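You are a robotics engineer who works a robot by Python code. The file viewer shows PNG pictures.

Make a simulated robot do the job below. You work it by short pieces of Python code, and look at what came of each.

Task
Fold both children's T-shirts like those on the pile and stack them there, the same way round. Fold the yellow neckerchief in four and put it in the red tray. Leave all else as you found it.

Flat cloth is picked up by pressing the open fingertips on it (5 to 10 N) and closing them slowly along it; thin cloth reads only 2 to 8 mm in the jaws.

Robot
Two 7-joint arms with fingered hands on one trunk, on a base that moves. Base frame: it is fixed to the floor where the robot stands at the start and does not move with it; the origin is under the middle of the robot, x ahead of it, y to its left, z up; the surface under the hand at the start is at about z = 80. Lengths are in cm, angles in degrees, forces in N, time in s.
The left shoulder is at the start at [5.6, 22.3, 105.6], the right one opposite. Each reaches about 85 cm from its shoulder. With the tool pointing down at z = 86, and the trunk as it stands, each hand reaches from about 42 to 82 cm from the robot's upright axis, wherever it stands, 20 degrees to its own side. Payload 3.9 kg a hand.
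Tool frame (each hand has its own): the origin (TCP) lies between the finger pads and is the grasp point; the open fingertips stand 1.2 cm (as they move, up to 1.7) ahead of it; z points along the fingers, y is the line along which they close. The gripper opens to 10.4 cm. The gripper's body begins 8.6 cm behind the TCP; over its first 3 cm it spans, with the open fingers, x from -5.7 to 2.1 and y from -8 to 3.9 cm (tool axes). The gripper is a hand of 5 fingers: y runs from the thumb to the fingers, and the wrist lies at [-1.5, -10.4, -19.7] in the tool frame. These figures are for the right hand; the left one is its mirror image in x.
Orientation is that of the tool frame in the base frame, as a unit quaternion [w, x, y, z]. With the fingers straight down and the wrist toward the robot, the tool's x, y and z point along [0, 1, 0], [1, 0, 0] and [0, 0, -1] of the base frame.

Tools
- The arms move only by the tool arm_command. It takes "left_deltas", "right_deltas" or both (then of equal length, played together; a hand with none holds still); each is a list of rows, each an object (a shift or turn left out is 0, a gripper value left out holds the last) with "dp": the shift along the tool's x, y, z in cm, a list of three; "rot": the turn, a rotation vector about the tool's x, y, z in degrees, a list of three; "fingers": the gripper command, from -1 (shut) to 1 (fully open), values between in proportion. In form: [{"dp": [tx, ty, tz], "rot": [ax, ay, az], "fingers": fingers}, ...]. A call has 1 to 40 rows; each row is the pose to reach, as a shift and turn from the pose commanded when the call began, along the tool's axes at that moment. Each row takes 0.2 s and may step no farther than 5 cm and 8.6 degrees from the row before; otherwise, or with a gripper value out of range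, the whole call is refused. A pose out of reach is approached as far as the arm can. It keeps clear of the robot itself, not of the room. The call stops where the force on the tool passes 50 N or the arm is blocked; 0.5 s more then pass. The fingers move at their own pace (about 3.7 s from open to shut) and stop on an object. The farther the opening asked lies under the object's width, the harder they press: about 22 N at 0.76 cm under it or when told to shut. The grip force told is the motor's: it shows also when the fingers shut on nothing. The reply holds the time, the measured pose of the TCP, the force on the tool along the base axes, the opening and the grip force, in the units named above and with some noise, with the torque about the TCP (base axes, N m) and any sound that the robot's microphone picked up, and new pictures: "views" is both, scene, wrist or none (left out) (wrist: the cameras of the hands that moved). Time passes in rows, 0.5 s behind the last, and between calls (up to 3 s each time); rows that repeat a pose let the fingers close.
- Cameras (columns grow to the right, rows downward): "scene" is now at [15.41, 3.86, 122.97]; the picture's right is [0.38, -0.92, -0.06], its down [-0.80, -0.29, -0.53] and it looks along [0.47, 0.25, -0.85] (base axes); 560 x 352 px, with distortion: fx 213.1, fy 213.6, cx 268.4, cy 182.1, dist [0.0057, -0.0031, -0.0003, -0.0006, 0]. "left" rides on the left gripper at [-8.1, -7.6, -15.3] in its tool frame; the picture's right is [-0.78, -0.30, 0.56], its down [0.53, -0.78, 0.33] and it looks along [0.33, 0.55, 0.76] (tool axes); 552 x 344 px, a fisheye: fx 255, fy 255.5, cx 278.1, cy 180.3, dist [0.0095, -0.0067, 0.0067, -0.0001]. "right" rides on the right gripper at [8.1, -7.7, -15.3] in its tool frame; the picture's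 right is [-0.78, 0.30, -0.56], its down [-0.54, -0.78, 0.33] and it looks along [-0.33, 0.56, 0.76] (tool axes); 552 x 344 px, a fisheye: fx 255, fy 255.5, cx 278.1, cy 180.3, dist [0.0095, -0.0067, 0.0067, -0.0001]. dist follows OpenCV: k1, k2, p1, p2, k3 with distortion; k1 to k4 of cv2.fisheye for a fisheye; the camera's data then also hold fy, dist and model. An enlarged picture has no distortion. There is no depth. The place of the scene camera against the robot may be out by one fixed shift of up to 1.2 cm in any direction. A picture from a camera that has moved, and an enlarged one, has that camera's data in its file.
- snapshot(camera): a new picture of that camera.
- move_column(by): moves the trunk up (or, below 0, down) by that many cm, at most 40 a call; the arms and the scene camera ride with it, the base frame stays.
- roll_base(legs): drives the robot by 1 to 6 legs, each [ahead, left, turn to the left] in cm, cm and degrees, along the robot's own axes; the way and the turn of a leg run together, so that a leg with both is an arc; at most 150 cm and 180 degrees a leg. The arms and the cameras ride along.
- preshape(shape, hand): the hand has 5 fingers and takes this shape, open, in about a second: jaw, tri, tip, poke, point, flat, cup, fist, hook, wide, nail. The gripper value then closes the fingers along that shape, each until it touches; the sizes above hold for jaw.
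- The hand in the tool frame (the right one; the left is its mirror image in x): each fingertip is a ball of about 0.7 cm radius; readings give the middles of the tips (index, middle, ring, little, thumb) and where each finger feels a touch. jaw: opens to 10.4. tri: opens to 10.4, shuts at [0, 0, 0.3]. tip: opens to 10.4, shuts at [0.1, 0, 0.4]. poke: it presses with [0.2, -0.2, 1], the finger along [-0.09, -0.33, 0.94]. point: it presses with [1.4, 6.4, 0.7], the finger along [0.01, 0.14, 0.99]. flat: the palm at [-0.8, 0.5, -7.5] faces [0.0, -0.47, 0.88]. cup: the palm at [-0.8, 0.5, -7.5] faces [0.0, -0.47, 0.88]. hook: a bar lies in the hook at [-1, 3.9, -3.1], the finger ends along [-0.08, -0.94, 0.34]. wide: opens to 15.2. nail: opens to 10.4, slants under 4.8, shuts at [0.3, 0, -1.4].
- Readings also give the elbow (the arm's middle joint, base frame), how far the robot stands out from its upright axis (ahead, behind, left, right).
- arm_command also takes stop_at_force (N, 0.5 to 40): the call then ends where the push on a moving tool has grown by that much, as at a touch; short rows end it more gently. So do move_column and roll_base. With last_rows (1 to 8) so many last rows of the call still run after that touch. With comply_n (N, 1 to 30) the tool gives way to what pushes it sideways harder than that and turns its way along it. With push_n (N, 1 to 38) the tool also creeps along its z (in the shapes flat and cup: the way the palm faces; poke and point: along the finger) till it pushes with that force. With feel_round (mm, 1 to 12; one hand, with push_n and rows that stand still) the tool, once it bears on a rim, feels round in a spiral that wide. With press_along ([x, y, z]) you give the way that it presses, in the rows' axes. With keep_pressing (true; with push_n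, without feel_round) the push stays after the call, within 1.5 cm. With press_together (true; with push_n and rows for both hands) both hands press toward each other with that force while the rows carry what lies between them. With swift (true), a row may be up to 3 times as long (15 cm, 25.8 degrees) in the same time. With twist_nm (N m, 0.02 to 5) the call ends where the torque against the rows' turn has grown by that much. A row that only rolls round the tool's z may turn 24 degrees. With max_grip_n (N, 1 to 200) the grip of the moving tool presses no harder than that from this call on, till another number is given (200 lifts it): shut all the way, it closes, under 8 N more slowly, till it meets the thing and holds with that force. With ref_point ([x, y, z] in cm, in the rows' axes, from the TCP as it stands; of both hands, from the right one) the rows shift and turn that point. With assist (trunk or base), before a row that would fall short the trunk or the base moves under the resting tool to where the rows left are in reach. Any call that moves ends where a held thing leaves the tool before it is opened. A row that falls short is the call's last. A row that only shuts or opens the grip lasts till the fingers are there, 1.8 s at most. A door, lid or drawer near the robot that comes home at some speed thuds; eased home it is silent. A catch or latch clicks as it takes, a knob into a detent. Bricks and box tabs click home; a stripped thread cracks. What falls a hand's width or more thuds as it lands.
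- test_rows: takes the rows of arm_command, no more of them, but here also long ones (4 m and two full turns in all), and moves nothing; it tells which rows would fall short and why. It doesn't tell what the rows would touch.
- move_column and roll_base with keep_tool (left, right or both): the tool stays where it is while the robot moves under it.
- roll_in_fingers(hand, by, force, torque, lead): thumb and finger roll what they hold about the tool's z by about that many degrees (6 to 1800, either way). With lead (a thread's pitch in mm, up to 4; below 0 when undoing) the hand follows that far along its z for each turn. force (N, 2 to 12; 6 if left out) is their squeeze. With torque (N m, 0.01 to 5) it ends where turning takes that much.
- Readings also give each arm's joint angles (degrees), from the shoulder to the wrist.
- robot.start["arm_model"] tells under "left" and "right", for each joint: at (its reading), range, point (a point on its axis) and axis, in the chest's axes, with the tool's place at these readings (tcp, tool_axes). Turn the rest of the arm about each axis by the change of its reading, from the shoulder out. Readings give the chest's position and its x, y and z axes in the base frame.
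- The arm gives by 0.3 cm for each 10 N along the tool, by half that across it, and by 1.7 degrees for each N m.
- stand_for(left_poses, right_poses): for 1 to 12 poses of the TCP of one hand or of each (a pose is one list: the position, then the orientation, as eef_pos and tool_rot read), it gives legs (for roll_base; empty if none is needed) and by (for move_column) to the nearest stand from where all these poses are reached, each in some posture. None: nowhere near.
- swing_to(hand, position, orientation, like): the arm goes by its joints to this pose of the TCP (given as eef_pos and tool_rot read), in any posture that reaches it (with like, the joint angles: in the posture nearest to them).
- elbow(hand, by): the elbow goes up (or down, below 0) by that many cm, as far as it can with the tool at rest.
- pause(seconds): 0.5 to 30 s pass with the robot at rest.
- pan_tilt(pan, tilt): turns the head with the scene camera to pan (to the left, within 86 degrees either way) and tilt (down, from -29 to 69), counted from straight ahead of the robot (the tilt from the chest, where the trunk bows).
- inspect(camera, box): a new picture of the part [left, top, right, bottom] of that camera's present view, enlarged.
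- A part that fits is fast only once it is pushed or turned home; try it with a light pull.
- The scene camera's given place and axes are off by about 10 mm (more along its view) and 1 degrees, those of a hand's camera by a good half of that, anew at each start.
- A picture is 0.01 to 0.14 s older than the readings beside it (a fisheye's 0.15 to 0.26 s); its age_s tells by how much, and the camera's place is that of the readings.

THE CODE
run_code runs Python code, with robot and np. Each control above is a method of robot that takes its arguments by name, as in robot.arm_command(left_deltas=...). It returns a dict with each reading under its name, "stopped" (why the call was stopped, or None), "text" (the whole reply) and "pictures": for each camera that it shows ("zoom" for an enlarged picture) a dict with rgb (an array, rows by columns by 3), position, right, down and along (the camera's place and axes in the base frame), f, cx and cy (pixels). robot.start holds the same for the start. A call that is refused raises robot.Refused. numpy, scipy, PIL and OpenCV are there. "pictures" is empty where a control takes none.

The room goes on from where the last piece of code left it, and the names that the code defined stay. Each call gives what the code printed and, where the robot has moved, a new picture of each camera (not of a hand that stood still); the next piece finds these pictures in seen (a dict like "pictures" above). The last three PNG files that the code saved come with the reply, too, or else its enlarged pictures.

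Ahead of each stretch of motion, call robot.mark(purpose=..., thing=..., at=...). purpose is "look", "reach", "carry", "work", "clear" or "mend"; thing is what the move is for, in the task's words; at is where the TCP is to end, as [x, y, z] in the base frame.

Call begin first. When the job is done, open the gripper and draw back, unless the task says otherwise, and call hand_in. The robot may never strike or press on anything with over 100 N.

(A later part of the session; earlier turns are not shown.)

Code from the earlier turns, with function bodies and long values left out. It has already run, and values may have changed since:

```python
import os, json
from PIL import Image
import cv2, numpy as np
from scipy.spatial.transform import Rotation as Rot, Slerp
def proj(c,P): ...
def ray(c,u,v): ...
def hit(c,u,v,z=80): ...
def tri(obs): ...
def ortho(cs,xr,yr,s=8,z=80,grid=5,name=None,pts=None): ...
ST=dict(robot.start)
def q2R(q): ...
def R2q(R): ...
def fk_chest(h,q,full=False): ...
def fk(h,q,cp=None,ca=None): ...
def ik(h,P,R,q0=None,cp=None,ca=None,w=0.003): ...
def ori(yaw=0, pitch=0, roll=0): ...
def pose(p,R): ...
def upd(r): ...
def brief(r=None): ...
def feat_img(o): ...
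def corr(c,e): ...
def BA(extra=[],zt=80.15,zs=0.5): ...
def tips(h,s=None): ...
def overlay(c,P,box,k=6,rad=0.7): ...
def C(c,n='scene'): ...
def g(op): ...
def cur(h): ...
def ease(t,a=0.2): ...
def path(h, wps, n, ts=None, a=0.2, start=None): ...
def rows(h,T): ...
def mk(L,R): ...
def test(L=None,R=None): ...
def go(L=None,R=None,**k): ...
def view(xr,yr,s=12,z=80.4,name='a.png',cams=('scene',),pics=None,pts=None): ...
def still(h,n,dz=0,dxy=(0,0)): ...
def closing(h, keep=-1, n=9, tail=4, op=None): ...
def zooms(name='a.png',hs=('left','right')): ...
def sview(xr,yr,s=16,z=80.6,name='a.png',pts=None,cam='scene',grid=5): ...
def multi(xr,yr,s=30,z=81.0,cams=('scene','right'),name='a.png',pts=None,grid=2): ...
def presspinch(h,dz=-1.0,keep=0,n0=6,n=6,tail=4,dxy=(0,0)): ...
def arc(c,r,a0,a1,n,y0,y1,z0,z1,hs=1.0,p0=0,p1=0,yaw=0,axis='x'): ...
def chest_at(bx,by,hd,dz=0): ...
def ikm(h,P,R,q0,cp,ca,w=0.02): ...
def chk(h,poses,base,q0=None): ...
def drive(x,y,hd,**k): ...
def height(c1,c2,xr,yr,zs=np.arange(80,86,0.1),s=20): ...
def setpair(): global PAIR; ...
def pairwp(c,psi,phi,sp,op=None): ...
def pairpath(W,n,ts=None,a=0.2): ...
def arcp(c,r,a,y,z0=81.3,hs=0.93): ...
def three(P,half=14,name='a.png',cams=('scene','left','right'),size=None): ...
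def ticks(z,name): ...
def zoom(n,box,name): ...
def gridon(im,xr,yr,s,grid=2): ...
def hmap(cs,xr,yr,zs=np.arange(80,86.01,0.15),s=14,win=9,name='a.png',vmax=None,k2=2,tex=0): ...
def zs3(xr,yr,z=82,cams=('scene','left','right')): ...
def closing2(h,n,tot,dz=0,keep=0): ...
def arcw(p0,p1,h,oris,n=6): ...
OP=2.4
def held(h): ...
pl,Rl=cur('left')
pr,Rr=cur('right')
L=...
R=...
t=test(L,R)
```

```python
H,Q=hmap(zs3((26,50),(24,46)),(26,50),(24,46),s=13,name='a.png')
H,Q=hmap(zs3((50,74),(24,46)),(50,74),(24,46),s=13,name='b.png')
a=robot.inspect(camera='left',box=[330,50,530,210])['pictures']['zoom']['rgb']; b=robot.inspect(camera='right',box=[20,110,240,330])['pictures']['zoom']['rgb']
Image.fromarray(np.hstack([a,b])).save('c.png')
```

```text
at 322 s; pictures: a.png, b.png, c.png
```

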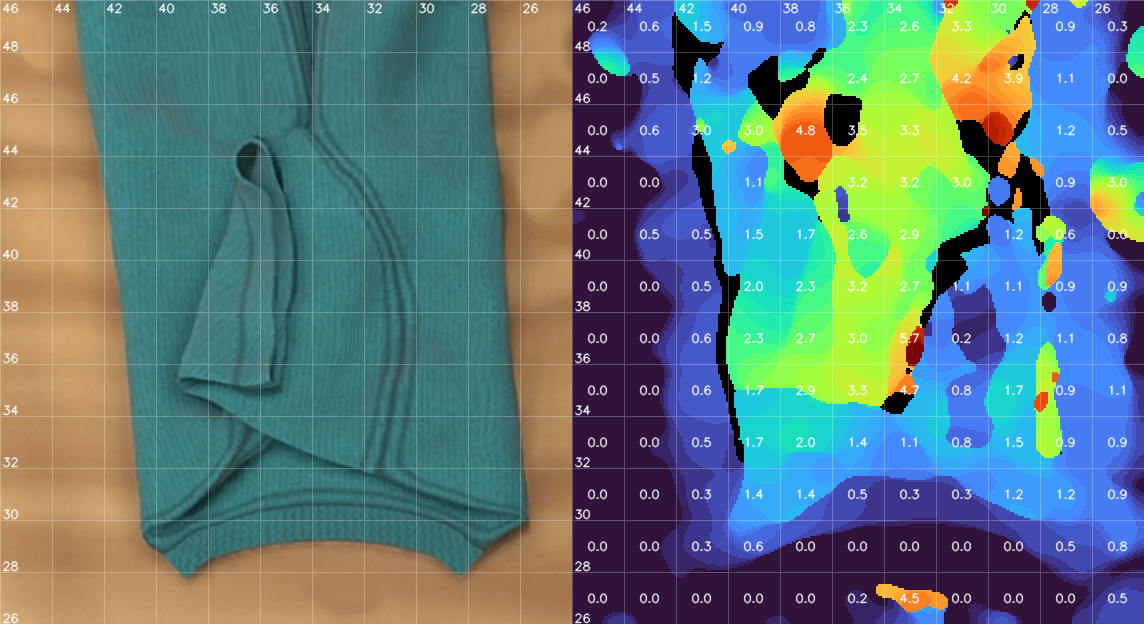

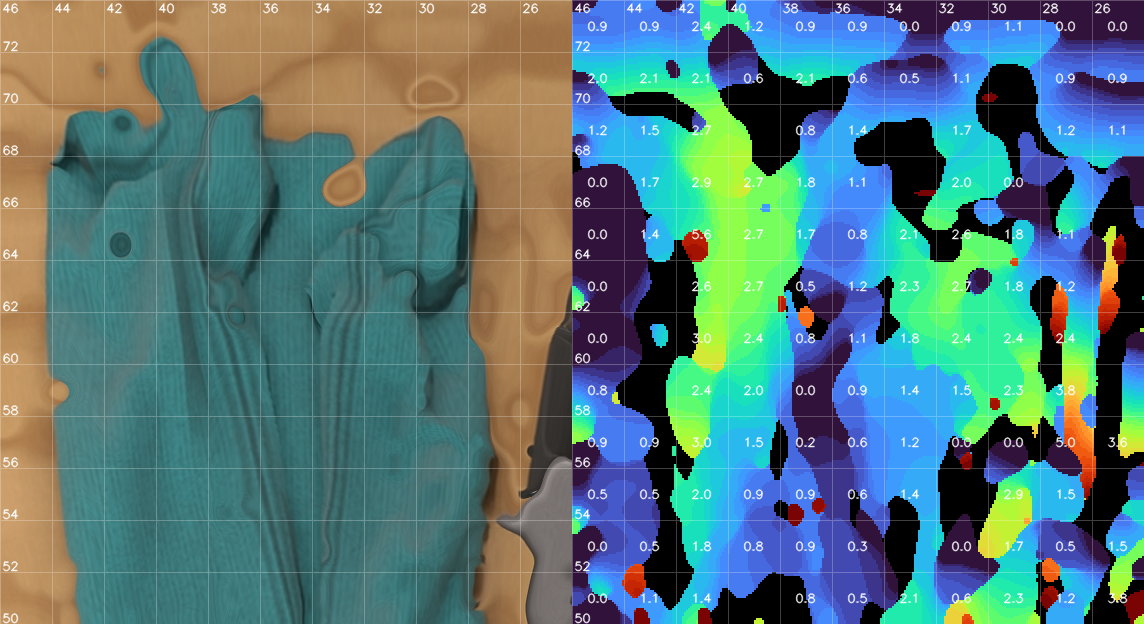

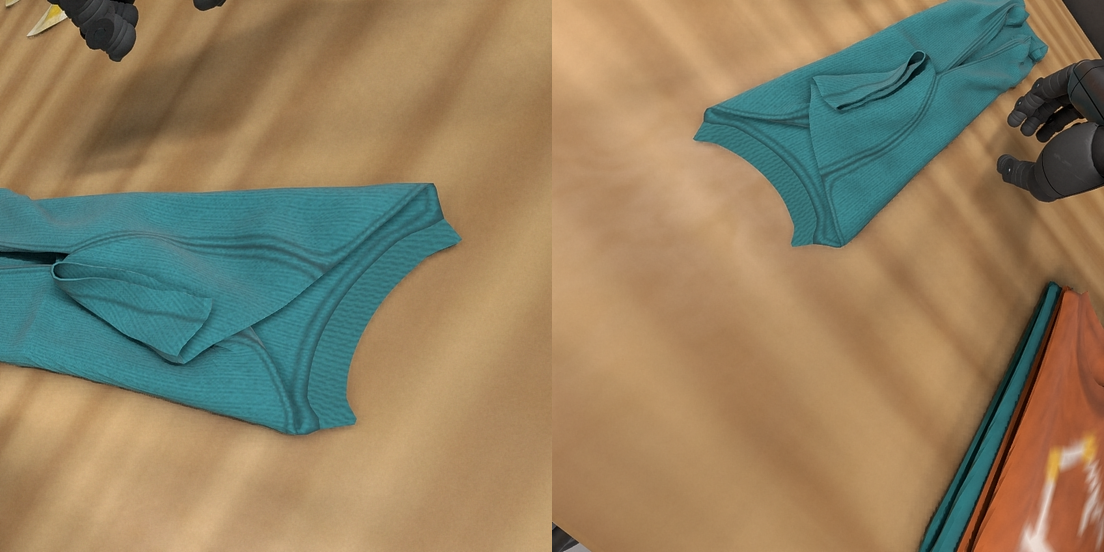

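```python
OP=2.4
oL=ori(4-22,0,-10); oR=ori(4+22,0,10)
L=path('left',[([32.5,41,86.5],oL,OP),([31.3,38.6,83.0],oL,OP)],10)
R=path('right',[([33.5,26.5,86.5],oR,OP),([31.7,28.2,83.0],oR,OP)],10)
t=test(L,R)
if 'every row' in t:
    r=go(L,R,views='both')
    zz=multi((24,40),(22,44),s=24,z=80.9,cams=('left','right'),name='a.png',pts=list(tips('left'))+list(tips('right'))); print(tips('left'),tips('right'))
```

```text
left max step 2.62 2.7
right max step 2.09 1.9
every row is in reach
left fingertips at the last pose, as now bent (base frame): [[33.0, 37.4, 82.7], [33.5, 39.0, 82.4], [34.1, 40.7, 82.4], [34.8, 42.2, 83.4], [29.3, 39.4, 82.7]]
right fingertips at the last pose, as now bent (base frame): [[33.2, 29.7, 82.7], [33.8, 28.1, 82.4], [34.7, 26.6, 82.5], [35.6, 25.2, 83.4], [29.8, 27.3, 82.7]]
t 324.9 stopped: None
l [31.32, 38.69, 82.97] F [-0.1, -0.4, 0.1] op 2.42 g 0.0 q [25.4, 33.5, -57.5, 123.8, 18.9, -72.4, 49.8] el [8.7, 72.7, 96.0]
r [31.7, 28.19, 82.97] F [0.3, 0.0, -0.1] op 2.53 g 0.0 q [35.0, 43.7, -68.1, 125.4, 23.6, -64.4, 57.0] el [15.2, -9.6, 101.0]
[[32.86 37.52 82.66]
 [33.41 39.03 82.3 ]
 [34.01 40.73 82.38]
 [34.89 42.24 83.42]
 [29.38 39.28 82.73]] [[33.23 29.71 82.77]
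 [33.89 28.06 82.36]
 [34.65 26.58 82.46]
 [35.58 25.11 83.35]
 [29.75 27.32 82.67]]
at 325 s; pictures: scene, right, left, a.png
```

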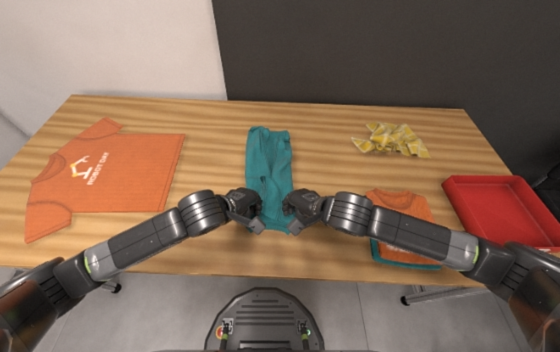

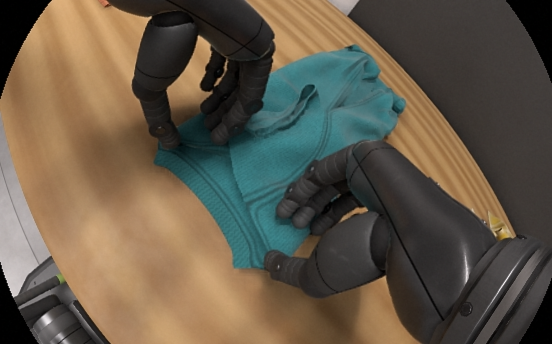

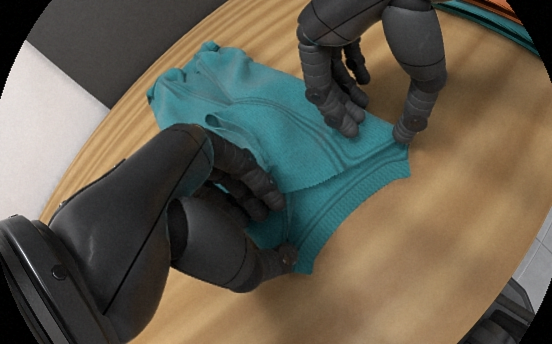

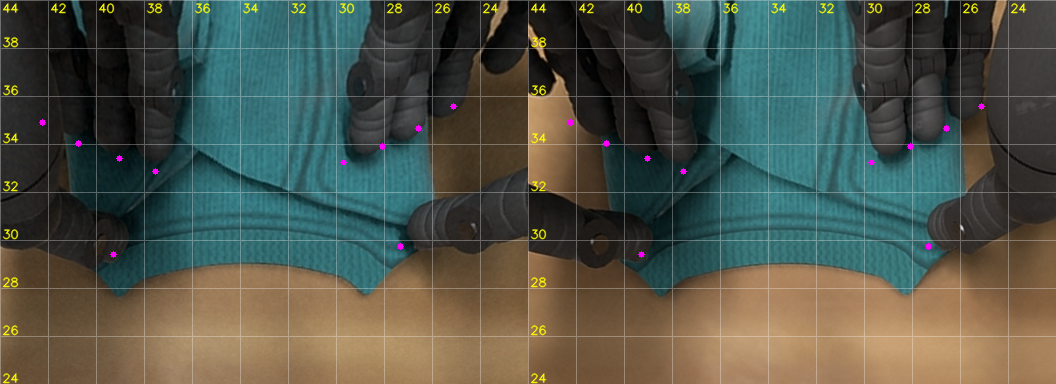

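```python
def presspinch2(h,R1,dz=-1.0,keep=0,n0=6,n=6,tail=4,dxy=(0,0)):
    T=presspinch(h,dz,keep,n0,n,tail,dxy); R=cur(h)[1]; S=Slerp([0,1],Rot.concatenate([R,R1]))
    return [(p,S(min(1,(i+1)/2)),f) for i,(p,_,f) in enumerate(T)]
robot.mark(purpose='work', thing="teal T-shirt, pinch the shoulders", at=[32.9,28.6,81.5])
r=go(presspinch2('left',ori(-18,7,-9),dz=-1.1,keep=1.0,dxy=(0.1,0)),presspinch2('right',ori(26,7,9),dz=-1.1,keep=1.0,dxy=(0.3,-0.1)),push_n=8,views='wrist'); zooms('b.png'); print(tips('left'),tips('right'))
```

```text
t 328.7 stopped: None
l [32.38, 38.18, 81.4] F [0.2, -0.7, 8.9] op 0.44 g 22.4 q [21.1, 33.6, -58.4, 121.6, 8.7, -63.4, 50.6] el [6.8, 72.7, 95.1]
r [32.85, 28.7, 81.34] F [-0.2, -1.3, 7.2] op 0.99 g 22.3 q [29.9, 43.3, -68.1, 123.0, 11.6, -57.2, 58.5] el [13.4, -9.6, 99.6]
[[33.05 37.28 81.28]
 [33.36 39.03 81.1 ]
 [33.74 40.63 81.01]
 [34.23 42.27 81.97]
 [32.59 37.91 81.69]] [[33.69 29.92 81.1 ]
 [34.22 28.3  81.12]
 [34.75 26.55 81.03]
 [35.62 25.14 81.99]
 [32.52 28.69 81.34]]
at 329 s; pictures: scene, right, left, b.png
```

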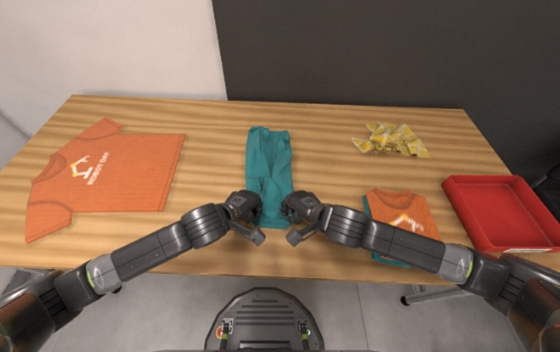

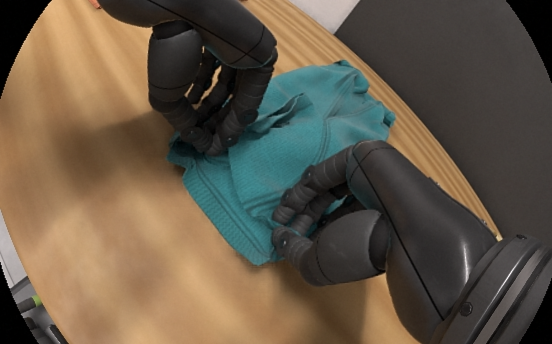

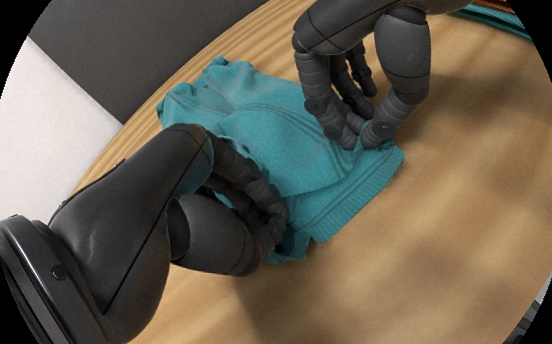

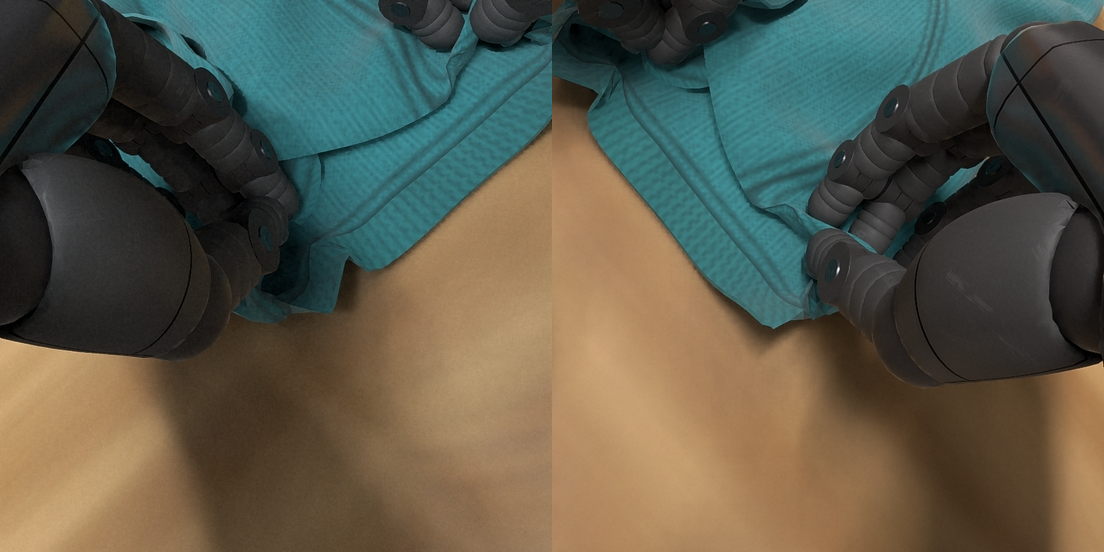

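```python
setpair()
robot.mark(purpose='work', thing="teal T-shirt, fold collar half over", at=[65.8,31.2,84.8])
L,R=pairpath([((34.5,33.6,87.5),3,-2,9.9),((41,34,93),3,-6,10.2)],9)
t=test(L,R)
if 'every row' in t:
    r=go(L,R,views='both'); zooms('b.png')
    if held('left') or ST['left_grip_force']>8:
        r=drive(4,33.5,3)
        Image.fromarray(robot.inspect(camera='scene',box=[200,100,340,220])['pictures']['zoom']['rgb']).save('a.png')
```

```text
centre [32.62 33.44 81.37] psi 2.8 spacing 9.49
left max step 2.18 1.0
right max step 2.18 1.0
every row is in reach
left fingertips at the last pose, as now bent (base frame): [[41.5, 38.2, 92.2], [41.7, 39.9, 92.1], [42.2, 41.6, 91.9], [42.8, 43.2, 92.8], [41.1, 38.9, 92.7]]
right fingertips at the last pose, as now bent (base frame): [[42.2, 30.3, 92.3], [42.7, 28.6, 92.1], [43.3, 26.8, 92.0], [44.2, 25.4, 92.9], [41.1, 29.0, 92.5]]
t 331.8 stopped: None
l [40.87, 39.2, 92.44] F [-0.1, -0.3, -0.1] op 0.14 g 22.1 q [41.3, 28.4, -48.8, 115.2, 35.8, -79.1, 42.7] el [16.3, 70.7, 99.6]
r [41.46, 28.99, 92.5] F [0.3, 0.0, -0.4] op 0.35 g 21.6 q [51.2, 39.6, -60.9, 116.0, 44.3, -68.0, 47.6] el [21.4, -7.6, 105.2]
t 333.7 stopped: None
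l [47.78, 39.15, 92.47] F [-0.4, -0.2, -0.1] op 0.14 g 21.7 q [41.2, 28.4, -48.9, 115.3, 35.7, -79.2, 42.8] el [23.5, 70.9, 99.6]
r [48.25, 29.0, 92.51] F [0.1, 0.0, -0.4] op 0.35 g 21.5 q [51.2, 39.7, -60.9, 116.2, 44.2, -68.1, 47.7] el [27.9, -7.4, 105.2]
base [3.56, 33.78, 2.6]
at 334 s; pictures: scene, right, left, b.png, a.png
```

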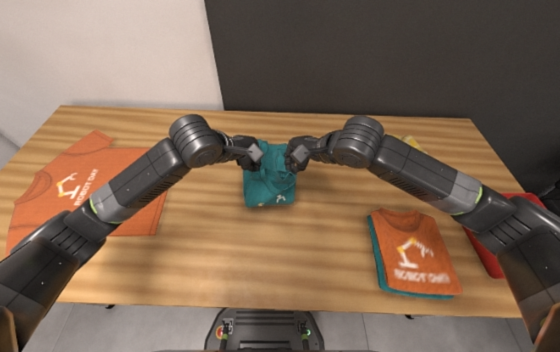

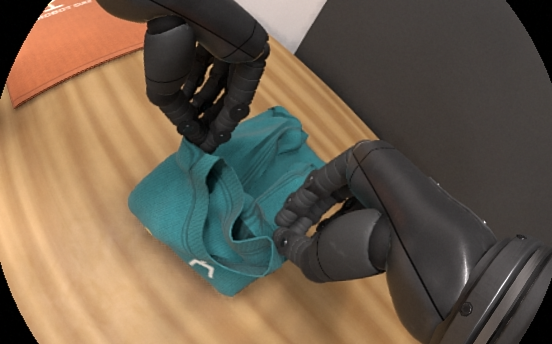

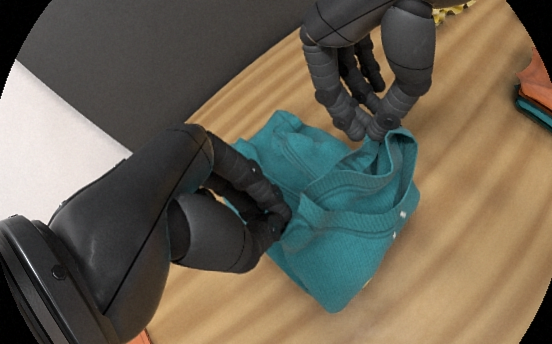

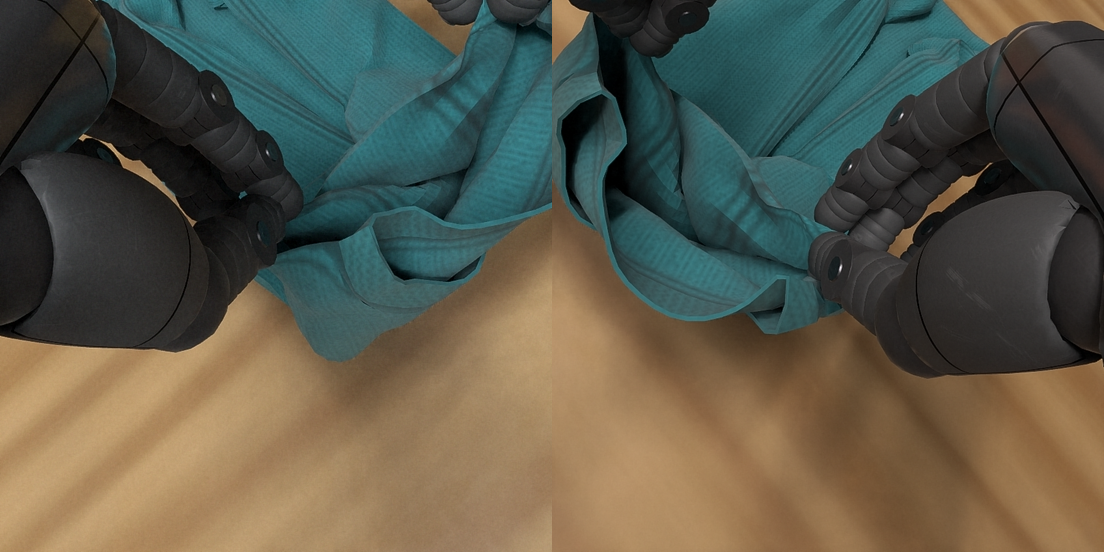

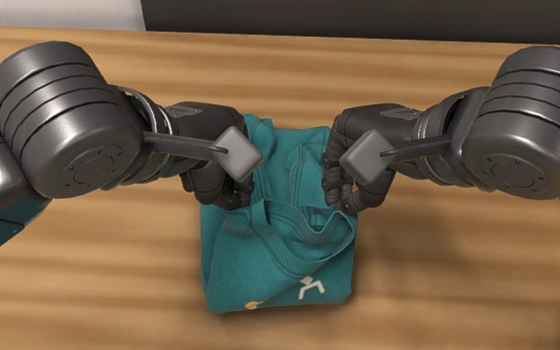

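```python
L,R=pairpath([((56,34.8,92.6),3,-13,10.8),((62.5,35.4,89.5),3,-19,11.0),((66.0,35.7,85.2),3,-22,11.0)],14)
t=test(L,R)
if 'every row' in t:
    r=go(L,R,views='both'); zooms('b.png')
    z1=sview((42,78),(20,52),s=24,z=82.5,pts=list(tips('left'))+list(tips('right')))
```

```text
left max step 1.96 1.5
right max step 1.95 1.5
every row is in reach
left fingertips at the last pose, as now bent (base frame): [[66.2, 40.2, 84.9], [66.3, 41.9, 84.7], [66.6, 43.7, 84.4], [67.5, 45.2, 85.1], [66.2, 41.0, 85.3]]
right fingertips at the last pose, as now bent (base frame): [[67.1, 31.0, 84.7], [67.5, 29.6, 84.3], [67.6, 27.8, 84.3], [68.8, 26.5, 85.0], [66.0, 30.1, 85.2]]
t 337.7 stopped: None
l [65.79, 41.13, 85.24] F [-0.5, 0.0, -0.3] op 0.14 g 22.2 q [61.7, 6.2, -45.6, 42.2, 54.8, -66.1, 6.6] el [33.2, 59.2, 106.5]
r [66.34, 30.15, 85.18] F [0.1, -0.2, 0.5] op 0.35 g 21.9 q [65.4, 10.1, -57.8, 40.9, 68.9, -62.1, 3.9] el [36.2, 8.5, 108.2]
at 338 s; pictures: scene, right, left, b.png, a.png
```

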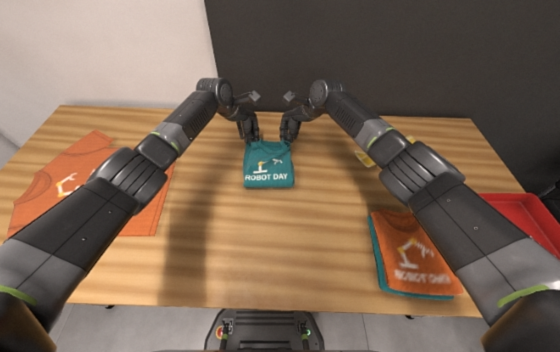

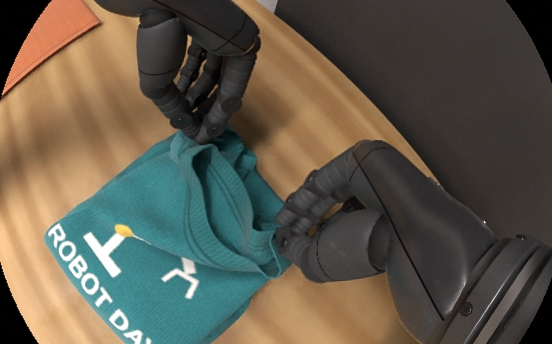

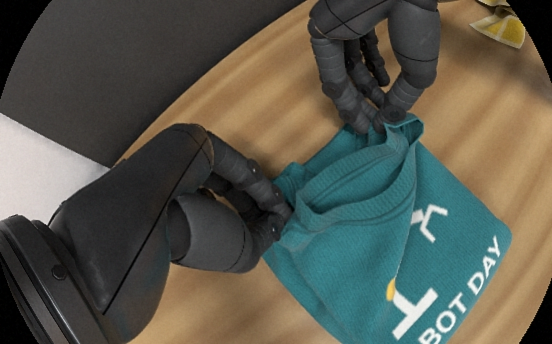

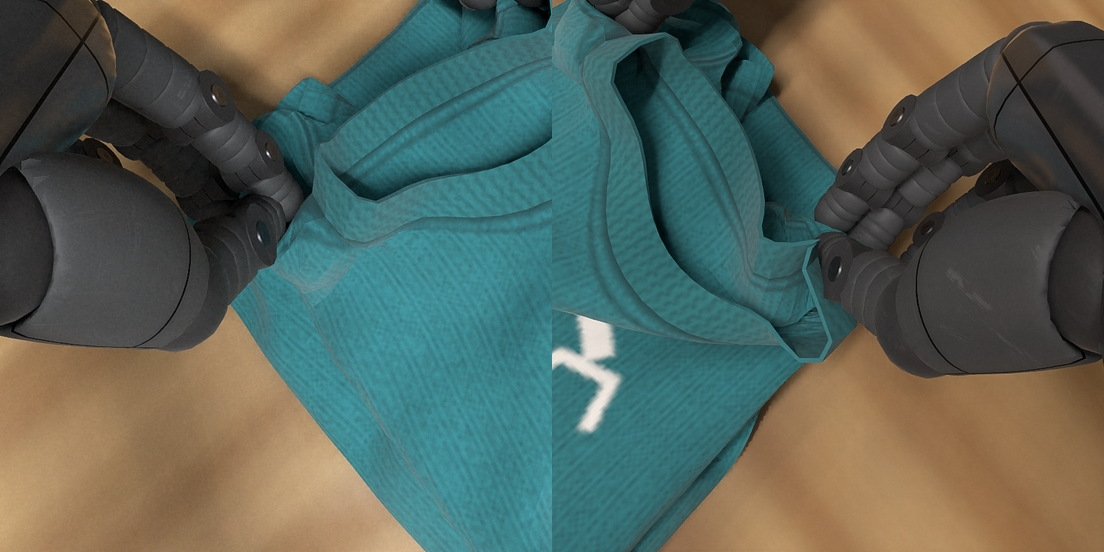

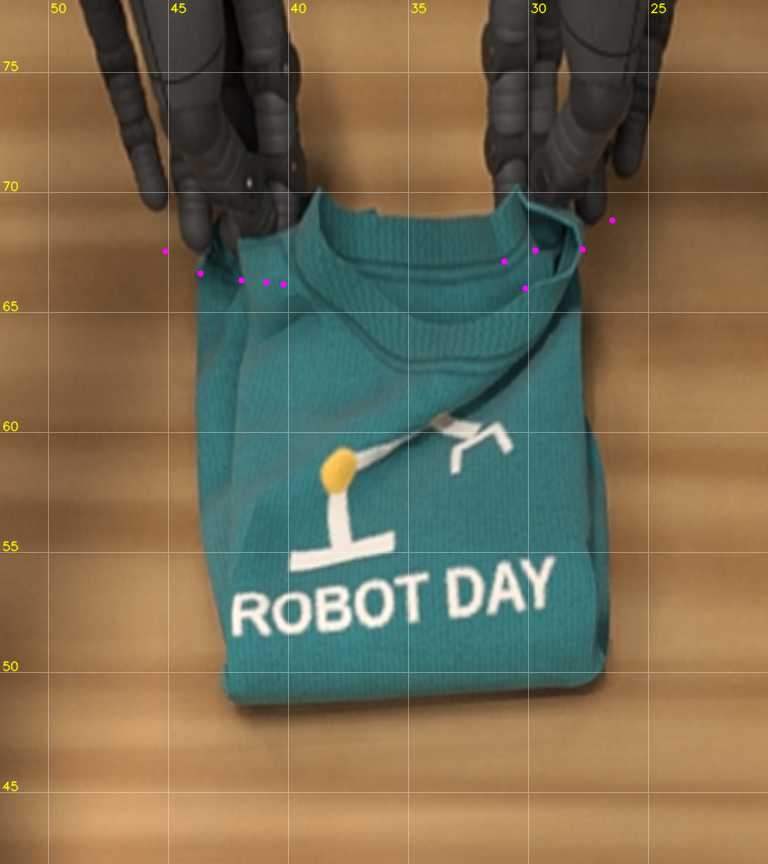

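```python
robot.mark(purpose='work', thing="teal T-shirt, brush the collar flat", at=[73,30,84.3])
L=path('left',[([66.6,41.0,85.2],ori(-19,0,-8),1.9),([69.5,40.8,84.6],ori(-19,8,-8),1.9),([73,41,84.0],ori(-19,10,-8),1.9),([73,42.5,88.5],ori(-19,6,-8),3.5)],20,ts=[5,8,11,15],a=0.1)
R=path('right',[([67.0,30.3,85.2],ori(25,0,8),1.9),([69.8,30.6,84.6],ori(25,8,8),1.9),([73.3,30.7,84.0],ori(25,10,8),1.9),([73,29,88.5],ori(25,6,8),3.5)],20,ts=[5,8,11,15],a=0.1)
t=test(L,R)
if 'every row' in t:
    r=go(L,R,views='both')
    z1=sview((42,78),(20,52),s=24,z=82.5,name='b.png')
    H,Q=hmap(zs3((48,76),(24,48)),(48,76),(24,48),s=12,name='a.png',zs=np.arange(80,88,0.15))
```

```text
left max step 1.33 2.6
right max step 1.36 2.6
every row is in reach
left fingertips at the last pose, as now bent (base frame): [[73.5, 41.6, 88.2], [73.7, 43.3, 88.2], [74.1, 45.1, 88.1], [74.7, 46.5, 89.1], [73.3, 42.4, 88.7]]
right fingertips at the last pose, as now bent (base frame): [[74.0, 29.9, 88.3], [74.4, 28.4, 88.0], [74.5, 26.6, 88.2], [75.3, 25.3, 89.2], [72.7, 29.0, 88.4]]
t 342.8 stopped: None
l [72.99, 42.55, 88.47] F [-0.1, 0.1, 0.1] op 3.27 g 0.0 q [63.2, 7.6, -47.7, 42.3, 51.4, -48.1, 1.2] el [33.5, 60.0, 107.3]
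r [72.98, 29.02, 88.57] F [0.5, -0.4, -0.6] op 3.45 g 0.0 q [65.6, 13.5, -59.5, 46.6, 60.4, -45.6, 5.0] el [36.0, 6.6, 108.5]
at 343 s; pictures: scene, right, left, b.png, a.png
```

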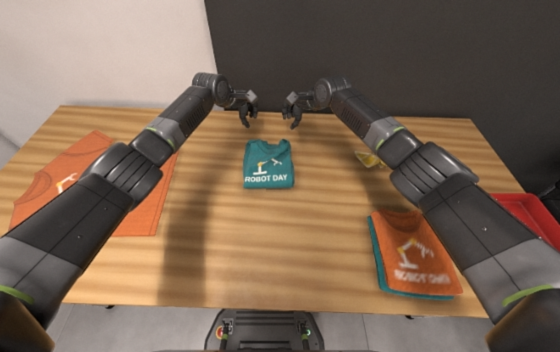

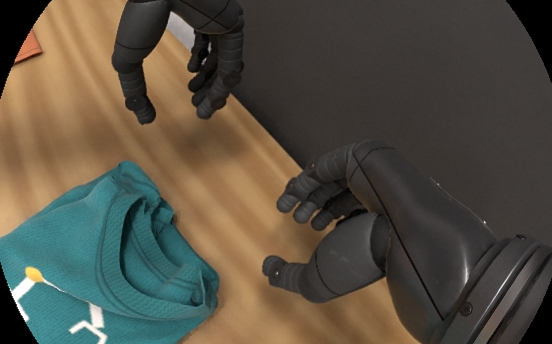

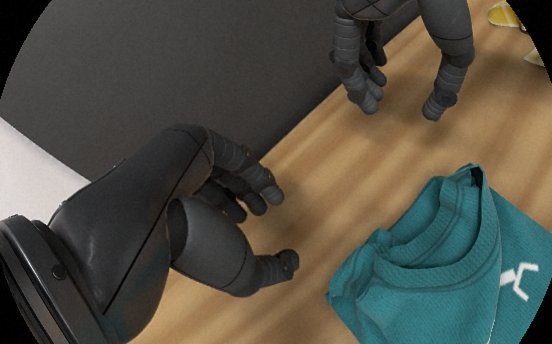

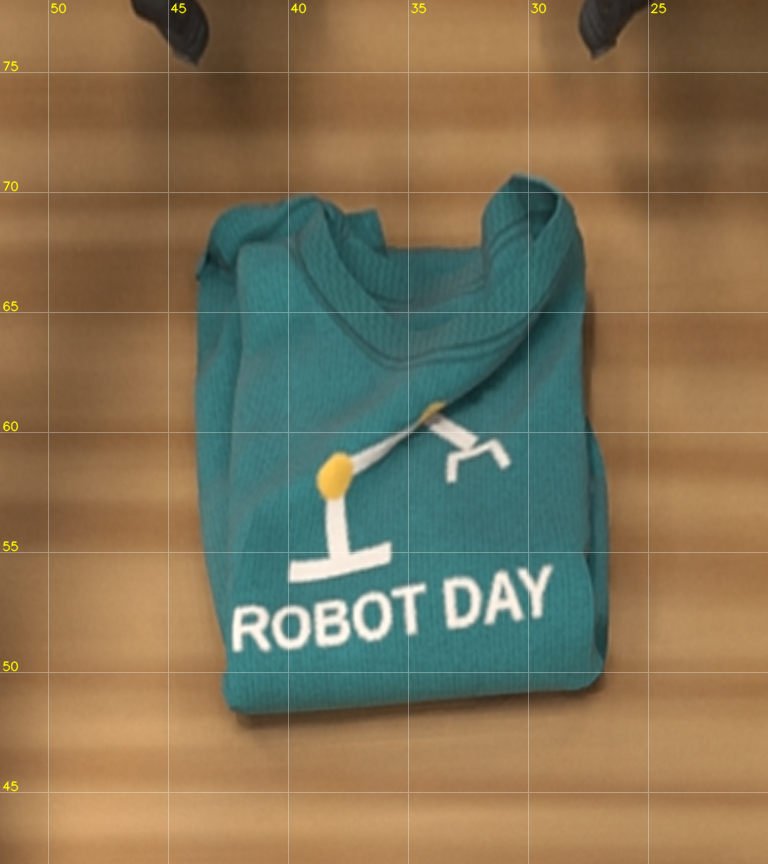

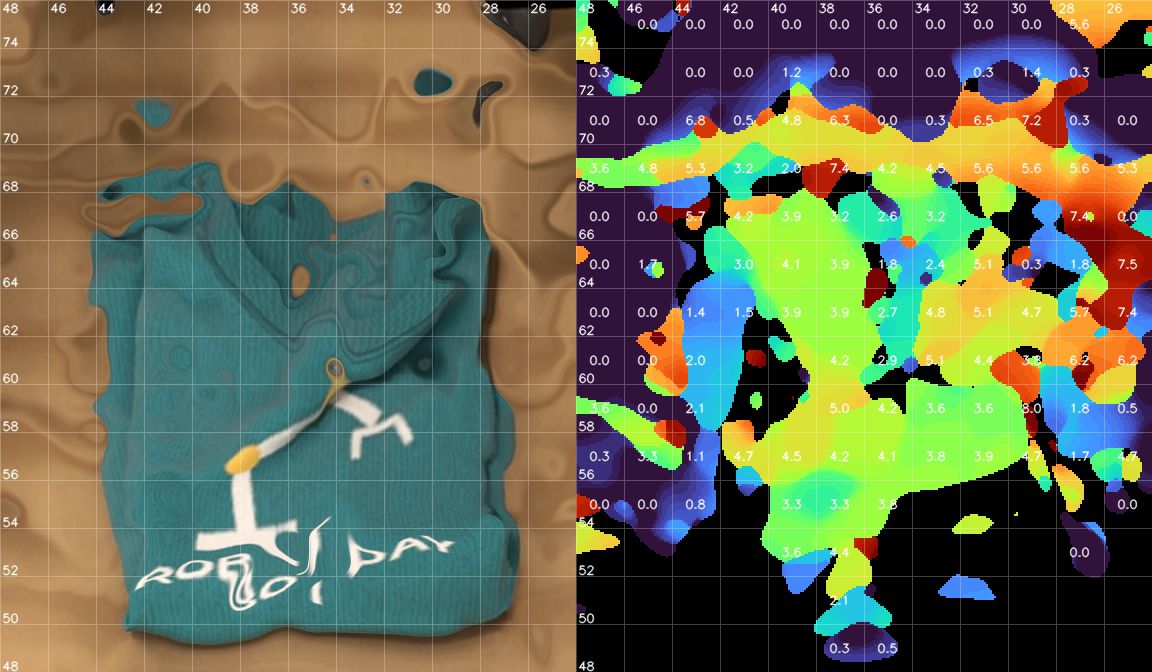

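```python
a=zoom('left',[320,150,520,344],'a.png'); b=zoom('right',[40,150,240,344],'b.png'); c=zoom('scene',[235,130,305,195],'c.png')
cs=C(seen['scene']); cl=C(seen['left'],'left'); cr=C(seen['right'],'right')
print('R tip',tri([(cl,470,165),(cr,204,306)]),'L tip',tri([(cl,366,247),(cr,132,203)]))
```

```text
R tip (array([66.06, 28.49, 85.39]), [0.33650297485796293, 0.3365029748579931]) L tip (array([67.66, 38.48, 84.17]), [1.077549661959096, 1.0775496619591036])
at 343 s; pictures: a.png, b.png, c.png
```

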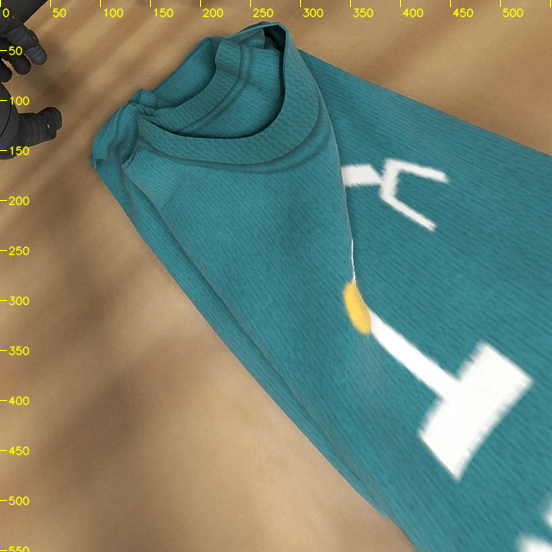

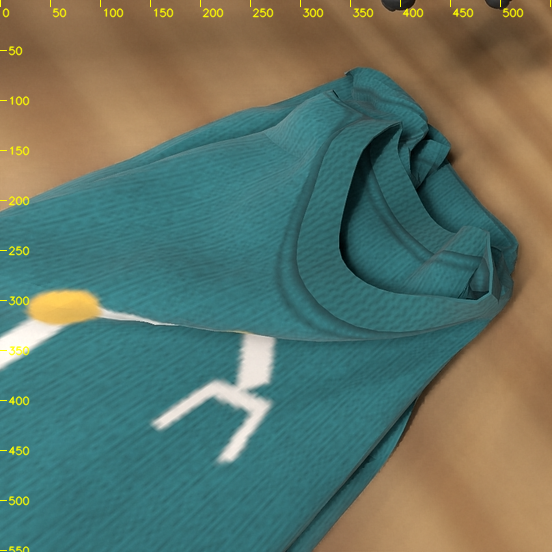

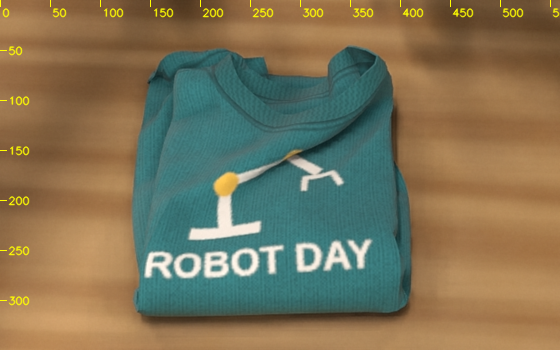

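```python
OP=3.0
robot.mark(purpose='reach', thing="teal T-shirt, both shoulder corners", at=[64.6,29.8,82.2])
oL=ori(-18,3,-9); oR=ori(25,3,9)
L=path('left',[([63,40.6,88.5],oL,OP),([62.5,40.3,86.0],oL,OP),([64.8,40.3,83.8],oL,OP)],12,ts=[9,12,16])
R=path('right',[([62,28.5,88.5],oR,OP),([61.0,28.6,85.6],oR,OP),([64.8,29.9,83.8],oR,OP)],12,ts=[9,12,16])
t=test(L,R)
if 'every row' in t:
    r=go(L,R,views='wrist'); zooms('a.png')
    r=go(presspinch('left',dz=-1.4,keep=0,n0=8),presspinch('right',dz=-1.4,keep=0,n0=8),push_n=9,views='wrist'); zooms('b.png'); print(tips('left'),tips('right'))
```

```text
left max step 2.48 0.6
right max step 2.56 0.6
every row is in reach
left fingertips at the last pose, as now bent (base frame): [[66.9, 38.9, 83.6], [67.5, 40.5, 83.4], [68.0, 42.2, 83.5], [68.7, 43.7, 84.5], [62.4, 41.0, 83.4]]
right fingertips at the last pose, as now bent (base frame): [[66.8, 31.5, 83.6], [67.4, 30.0, 83.3], [68.3, 28.4, 83.5], [69.1, 27.0, 84.4], [62.6, 28.8, 83.3]]
t 345.6 stopped: None
l [64.74, 40.3, 83.79] F [-0.5, -0.2, -0.1] op 2.94 g 0.0 q [50.6, 14.6, -50.2, 66.9, 40.4, -54.4, 19.2] el [29.1, 63.7, 101.4]
r [64.78, 29.86, 83.75] F [0.1, 0.0, -0.1] op 3.1 g 0.1 q [57.3, 22.4, -65.0, 68.8, 51.9, -47.7, 22.8] el [32.9, 1.6, 104.8]
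t 351.1 stopped: None
l [64.96, 39.99, 81.73] F [1.5, 0.1, 9.7] op 0.62 g 20.9 q [49.6, 13.1, -50.5, 63.0, 39.9, -50.4, 17.4] el [28.9, 62.8, 100.9]
r [64.93, 30.19, 81.92] F [2.1, -0.3, 9.8] op 0.76 g 22.1 q [55.8, 20.8, -65.0, 65.6, 51.2, -44.4, 21.3] el [32.7, 2.4, 104.0]
[[65.78 39.07 81.48]
 [66.22 40.61 81.34]
 [66.28 42.49 81.31]
 [66.96 43.97 82.3 ]
 [64.63 39.88 81.74]] [[65.77 31.28 81.62]
 [66.43 29.67 81.53]
 [66.8  27.98 81.48]
 [67.6  26.64 82.5 ]
 [64.86 30.21 81.94]]
at 351 s; pictures: scene, right, left, a.png, b.png
```

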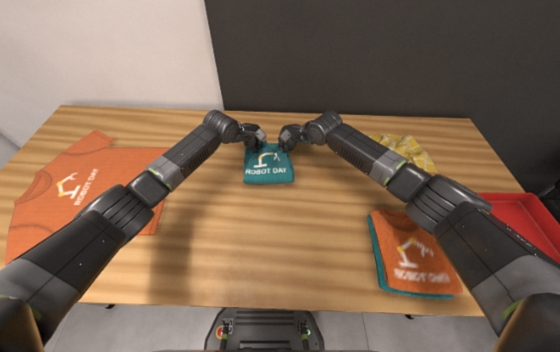

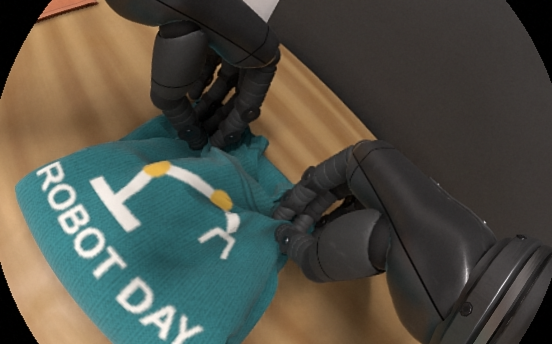

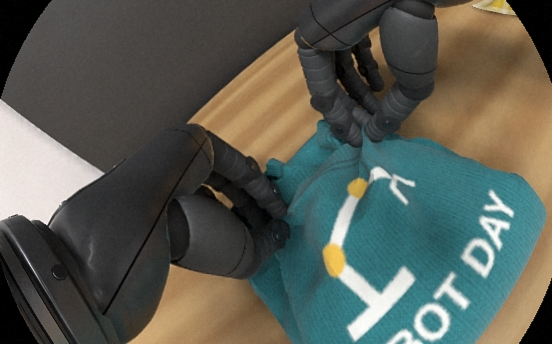

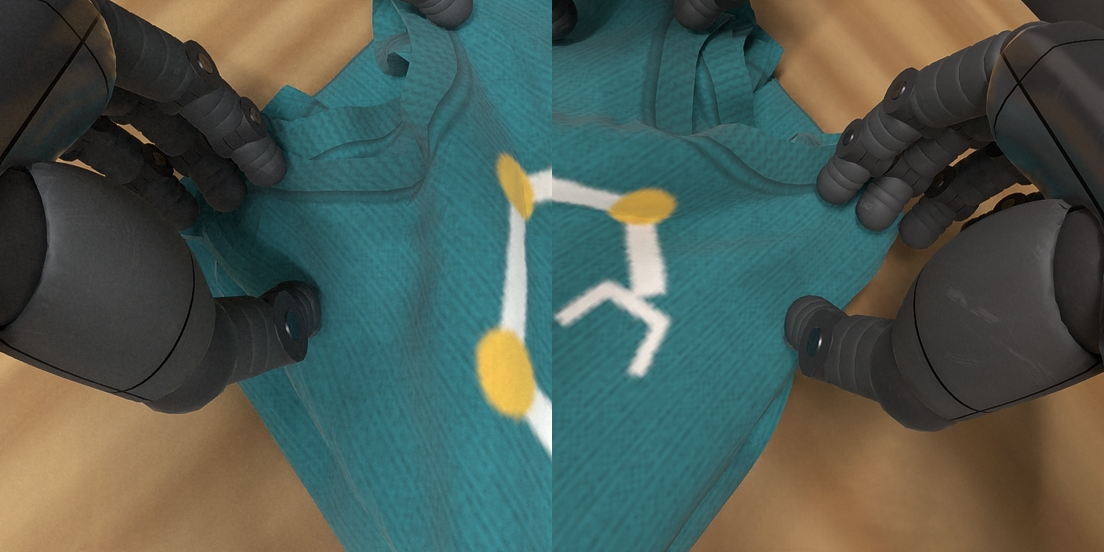

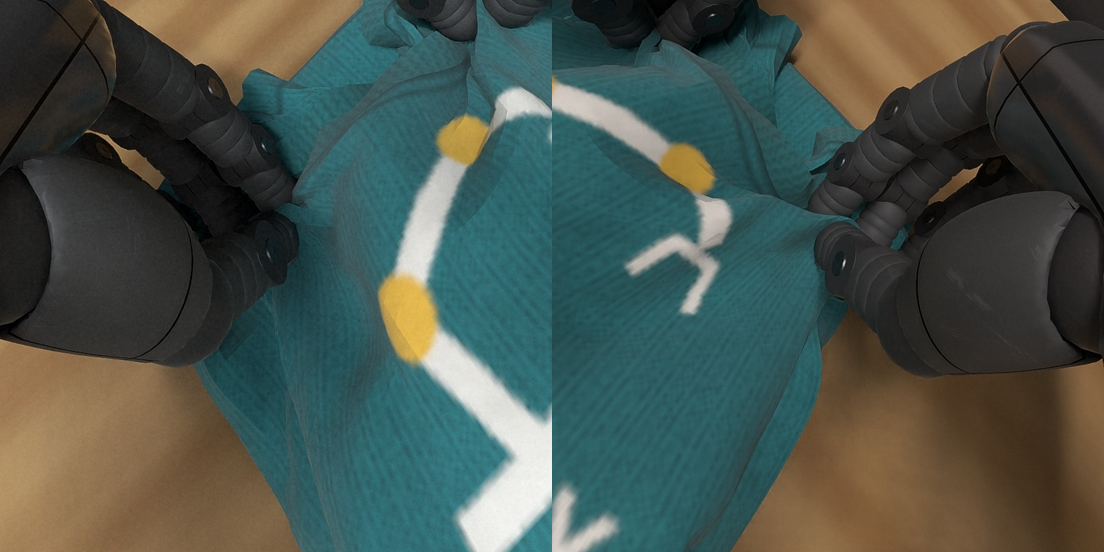

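```python
setpair()
robot.mark(purpose='carry', thing="teal T-shirt, to the pile", at=[39,-8.5,86.5])
L,R=pairpath([((63.5,35.1,88),0,0,10.0)],5)
r=go(L,R,views='both'); zooms('a.png')
```

```text
centre [64.94 35.09 81.83] psi -0.2 spacing 9.8
t 353.3 stopped: None
l [63.32, 40.16, 87.36] F [-0.1, -0.1, -0.2] op 0.23 g 22.4 q [50.8, 16.7, -48.9, 75.3, 39.4, -60.7, 22.8] el [28.9, 64.9, 101.7]
r [63.35, 30.03, 87.26] F [0.2, 0.0, -0.5] op 0.64 g 21.7 q [58.0, 24.9, -63.2, 76.9, 50.2, -53.4, 27.0] el [32.8, 0.2, 105.4]
at 353 s; pictures: scene, right, left, a.png
```

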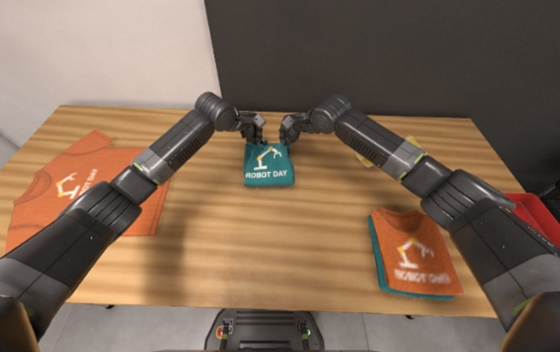

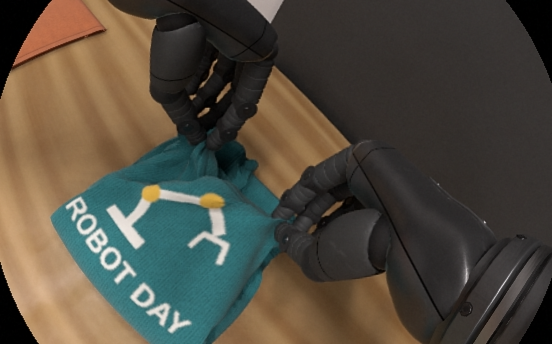

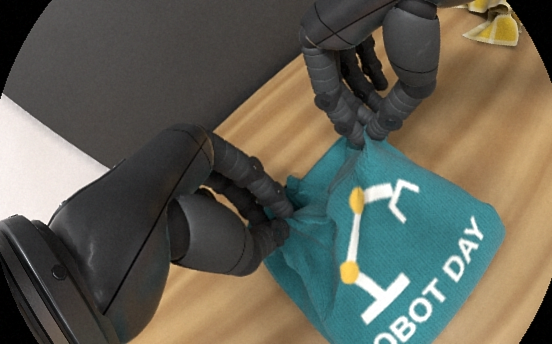

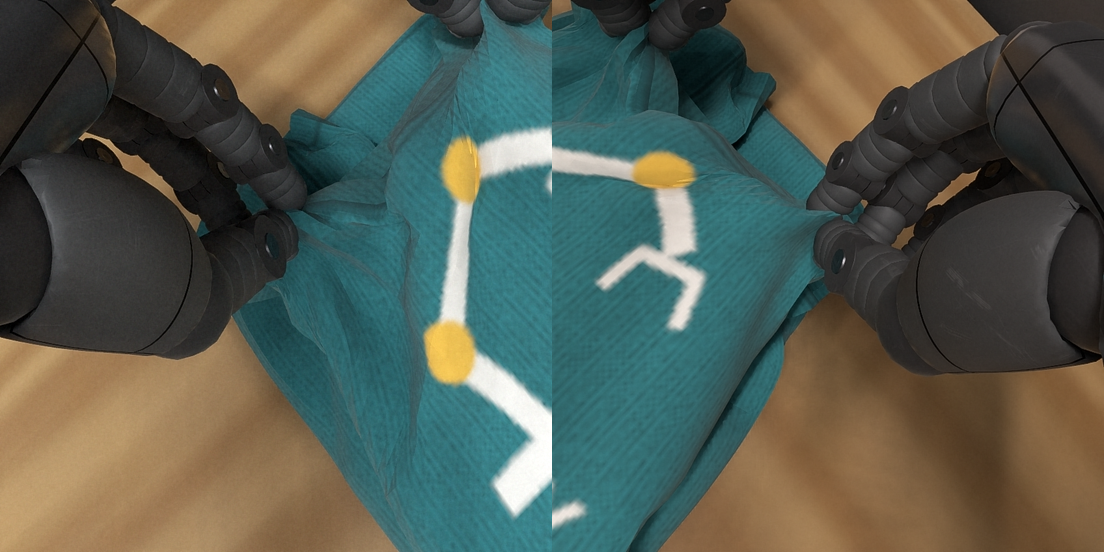

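```python
robot.mark(purpose='work', thing="teal T-shirt, lay the shoulders straight", at=[72,29.5,84])
L,R=pairpath([((65.5,35.4,86.2),1,0,11.2),((66.3,35.6,84.3),2,0,12.0)],6)
r=go(L,R)
pl,Rl=cur('left'); pr,Rr=cur('right')
L=path('left',[(pl+[1.3,-0.2,-0.2],Rl,2.8),(pl+[5.5,-0.4,-0.4],ori(-17,9,-8),2.8),(pl+[5.5,1.5,4.5],ori(-17,5,-8),2.6)],15,ts=[5,9,13],a=0.1)
R=path('right',[(pr+[1.3,0.3,-0.2],Rr,2.8),(pr+[5.5,0.8,-0.4],ori(25,9,8),2.8),(pr+[5.5,-1.5,4.5],ori(25,5,8),2.6)],15,ts=[5,9,13],a=0.1)
r=go(L,R,views='both')
z1=sview((42,78),(20,52),s=24,z=83,name='b.png')
a=zoom('left',[320,150,520,344],'a.png')
```

```text
t 355.2 stopped: None
l [66.12, 41.58, 84.26] F [-0.5, 0.1, -0.1] op 0.23 g 22.4 q [51.3, 14.2, -48.5, 64.7, 39.3, -54.0, 19.1] el [29.4, 63.5, 101.7]
r [66.56, 29.62, 84.32] F [0.2, 0.1, -0.1] op 0.64 g 22.2 q [58.4, 20.4, -62.9, 63.4, 56.0, -46.7, 14.6] el [33.5, 2.7, 105.2]
t 359.0 stopped: None
l [71.6, 43.06, 88.81] F [-0.1, -0.3, -0.2] op 2.69 g 0.1 q [60.4, 10.1, -46.1, 50.4, 46.0, -52.3, 8.1] el [32.6, 61.4, 106.0]
r [72.12, 28.06, 88.71] F [0.3, -0.2, -0.6] op 2.6 g 0.2 q [65.8, 16.3, -61.5, 50.3, 62.5, -46.6, 6.4] el [35.8, 5.0, 108.6]
at 359 s; pictures: scene, right, left, b.png, a.png
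```

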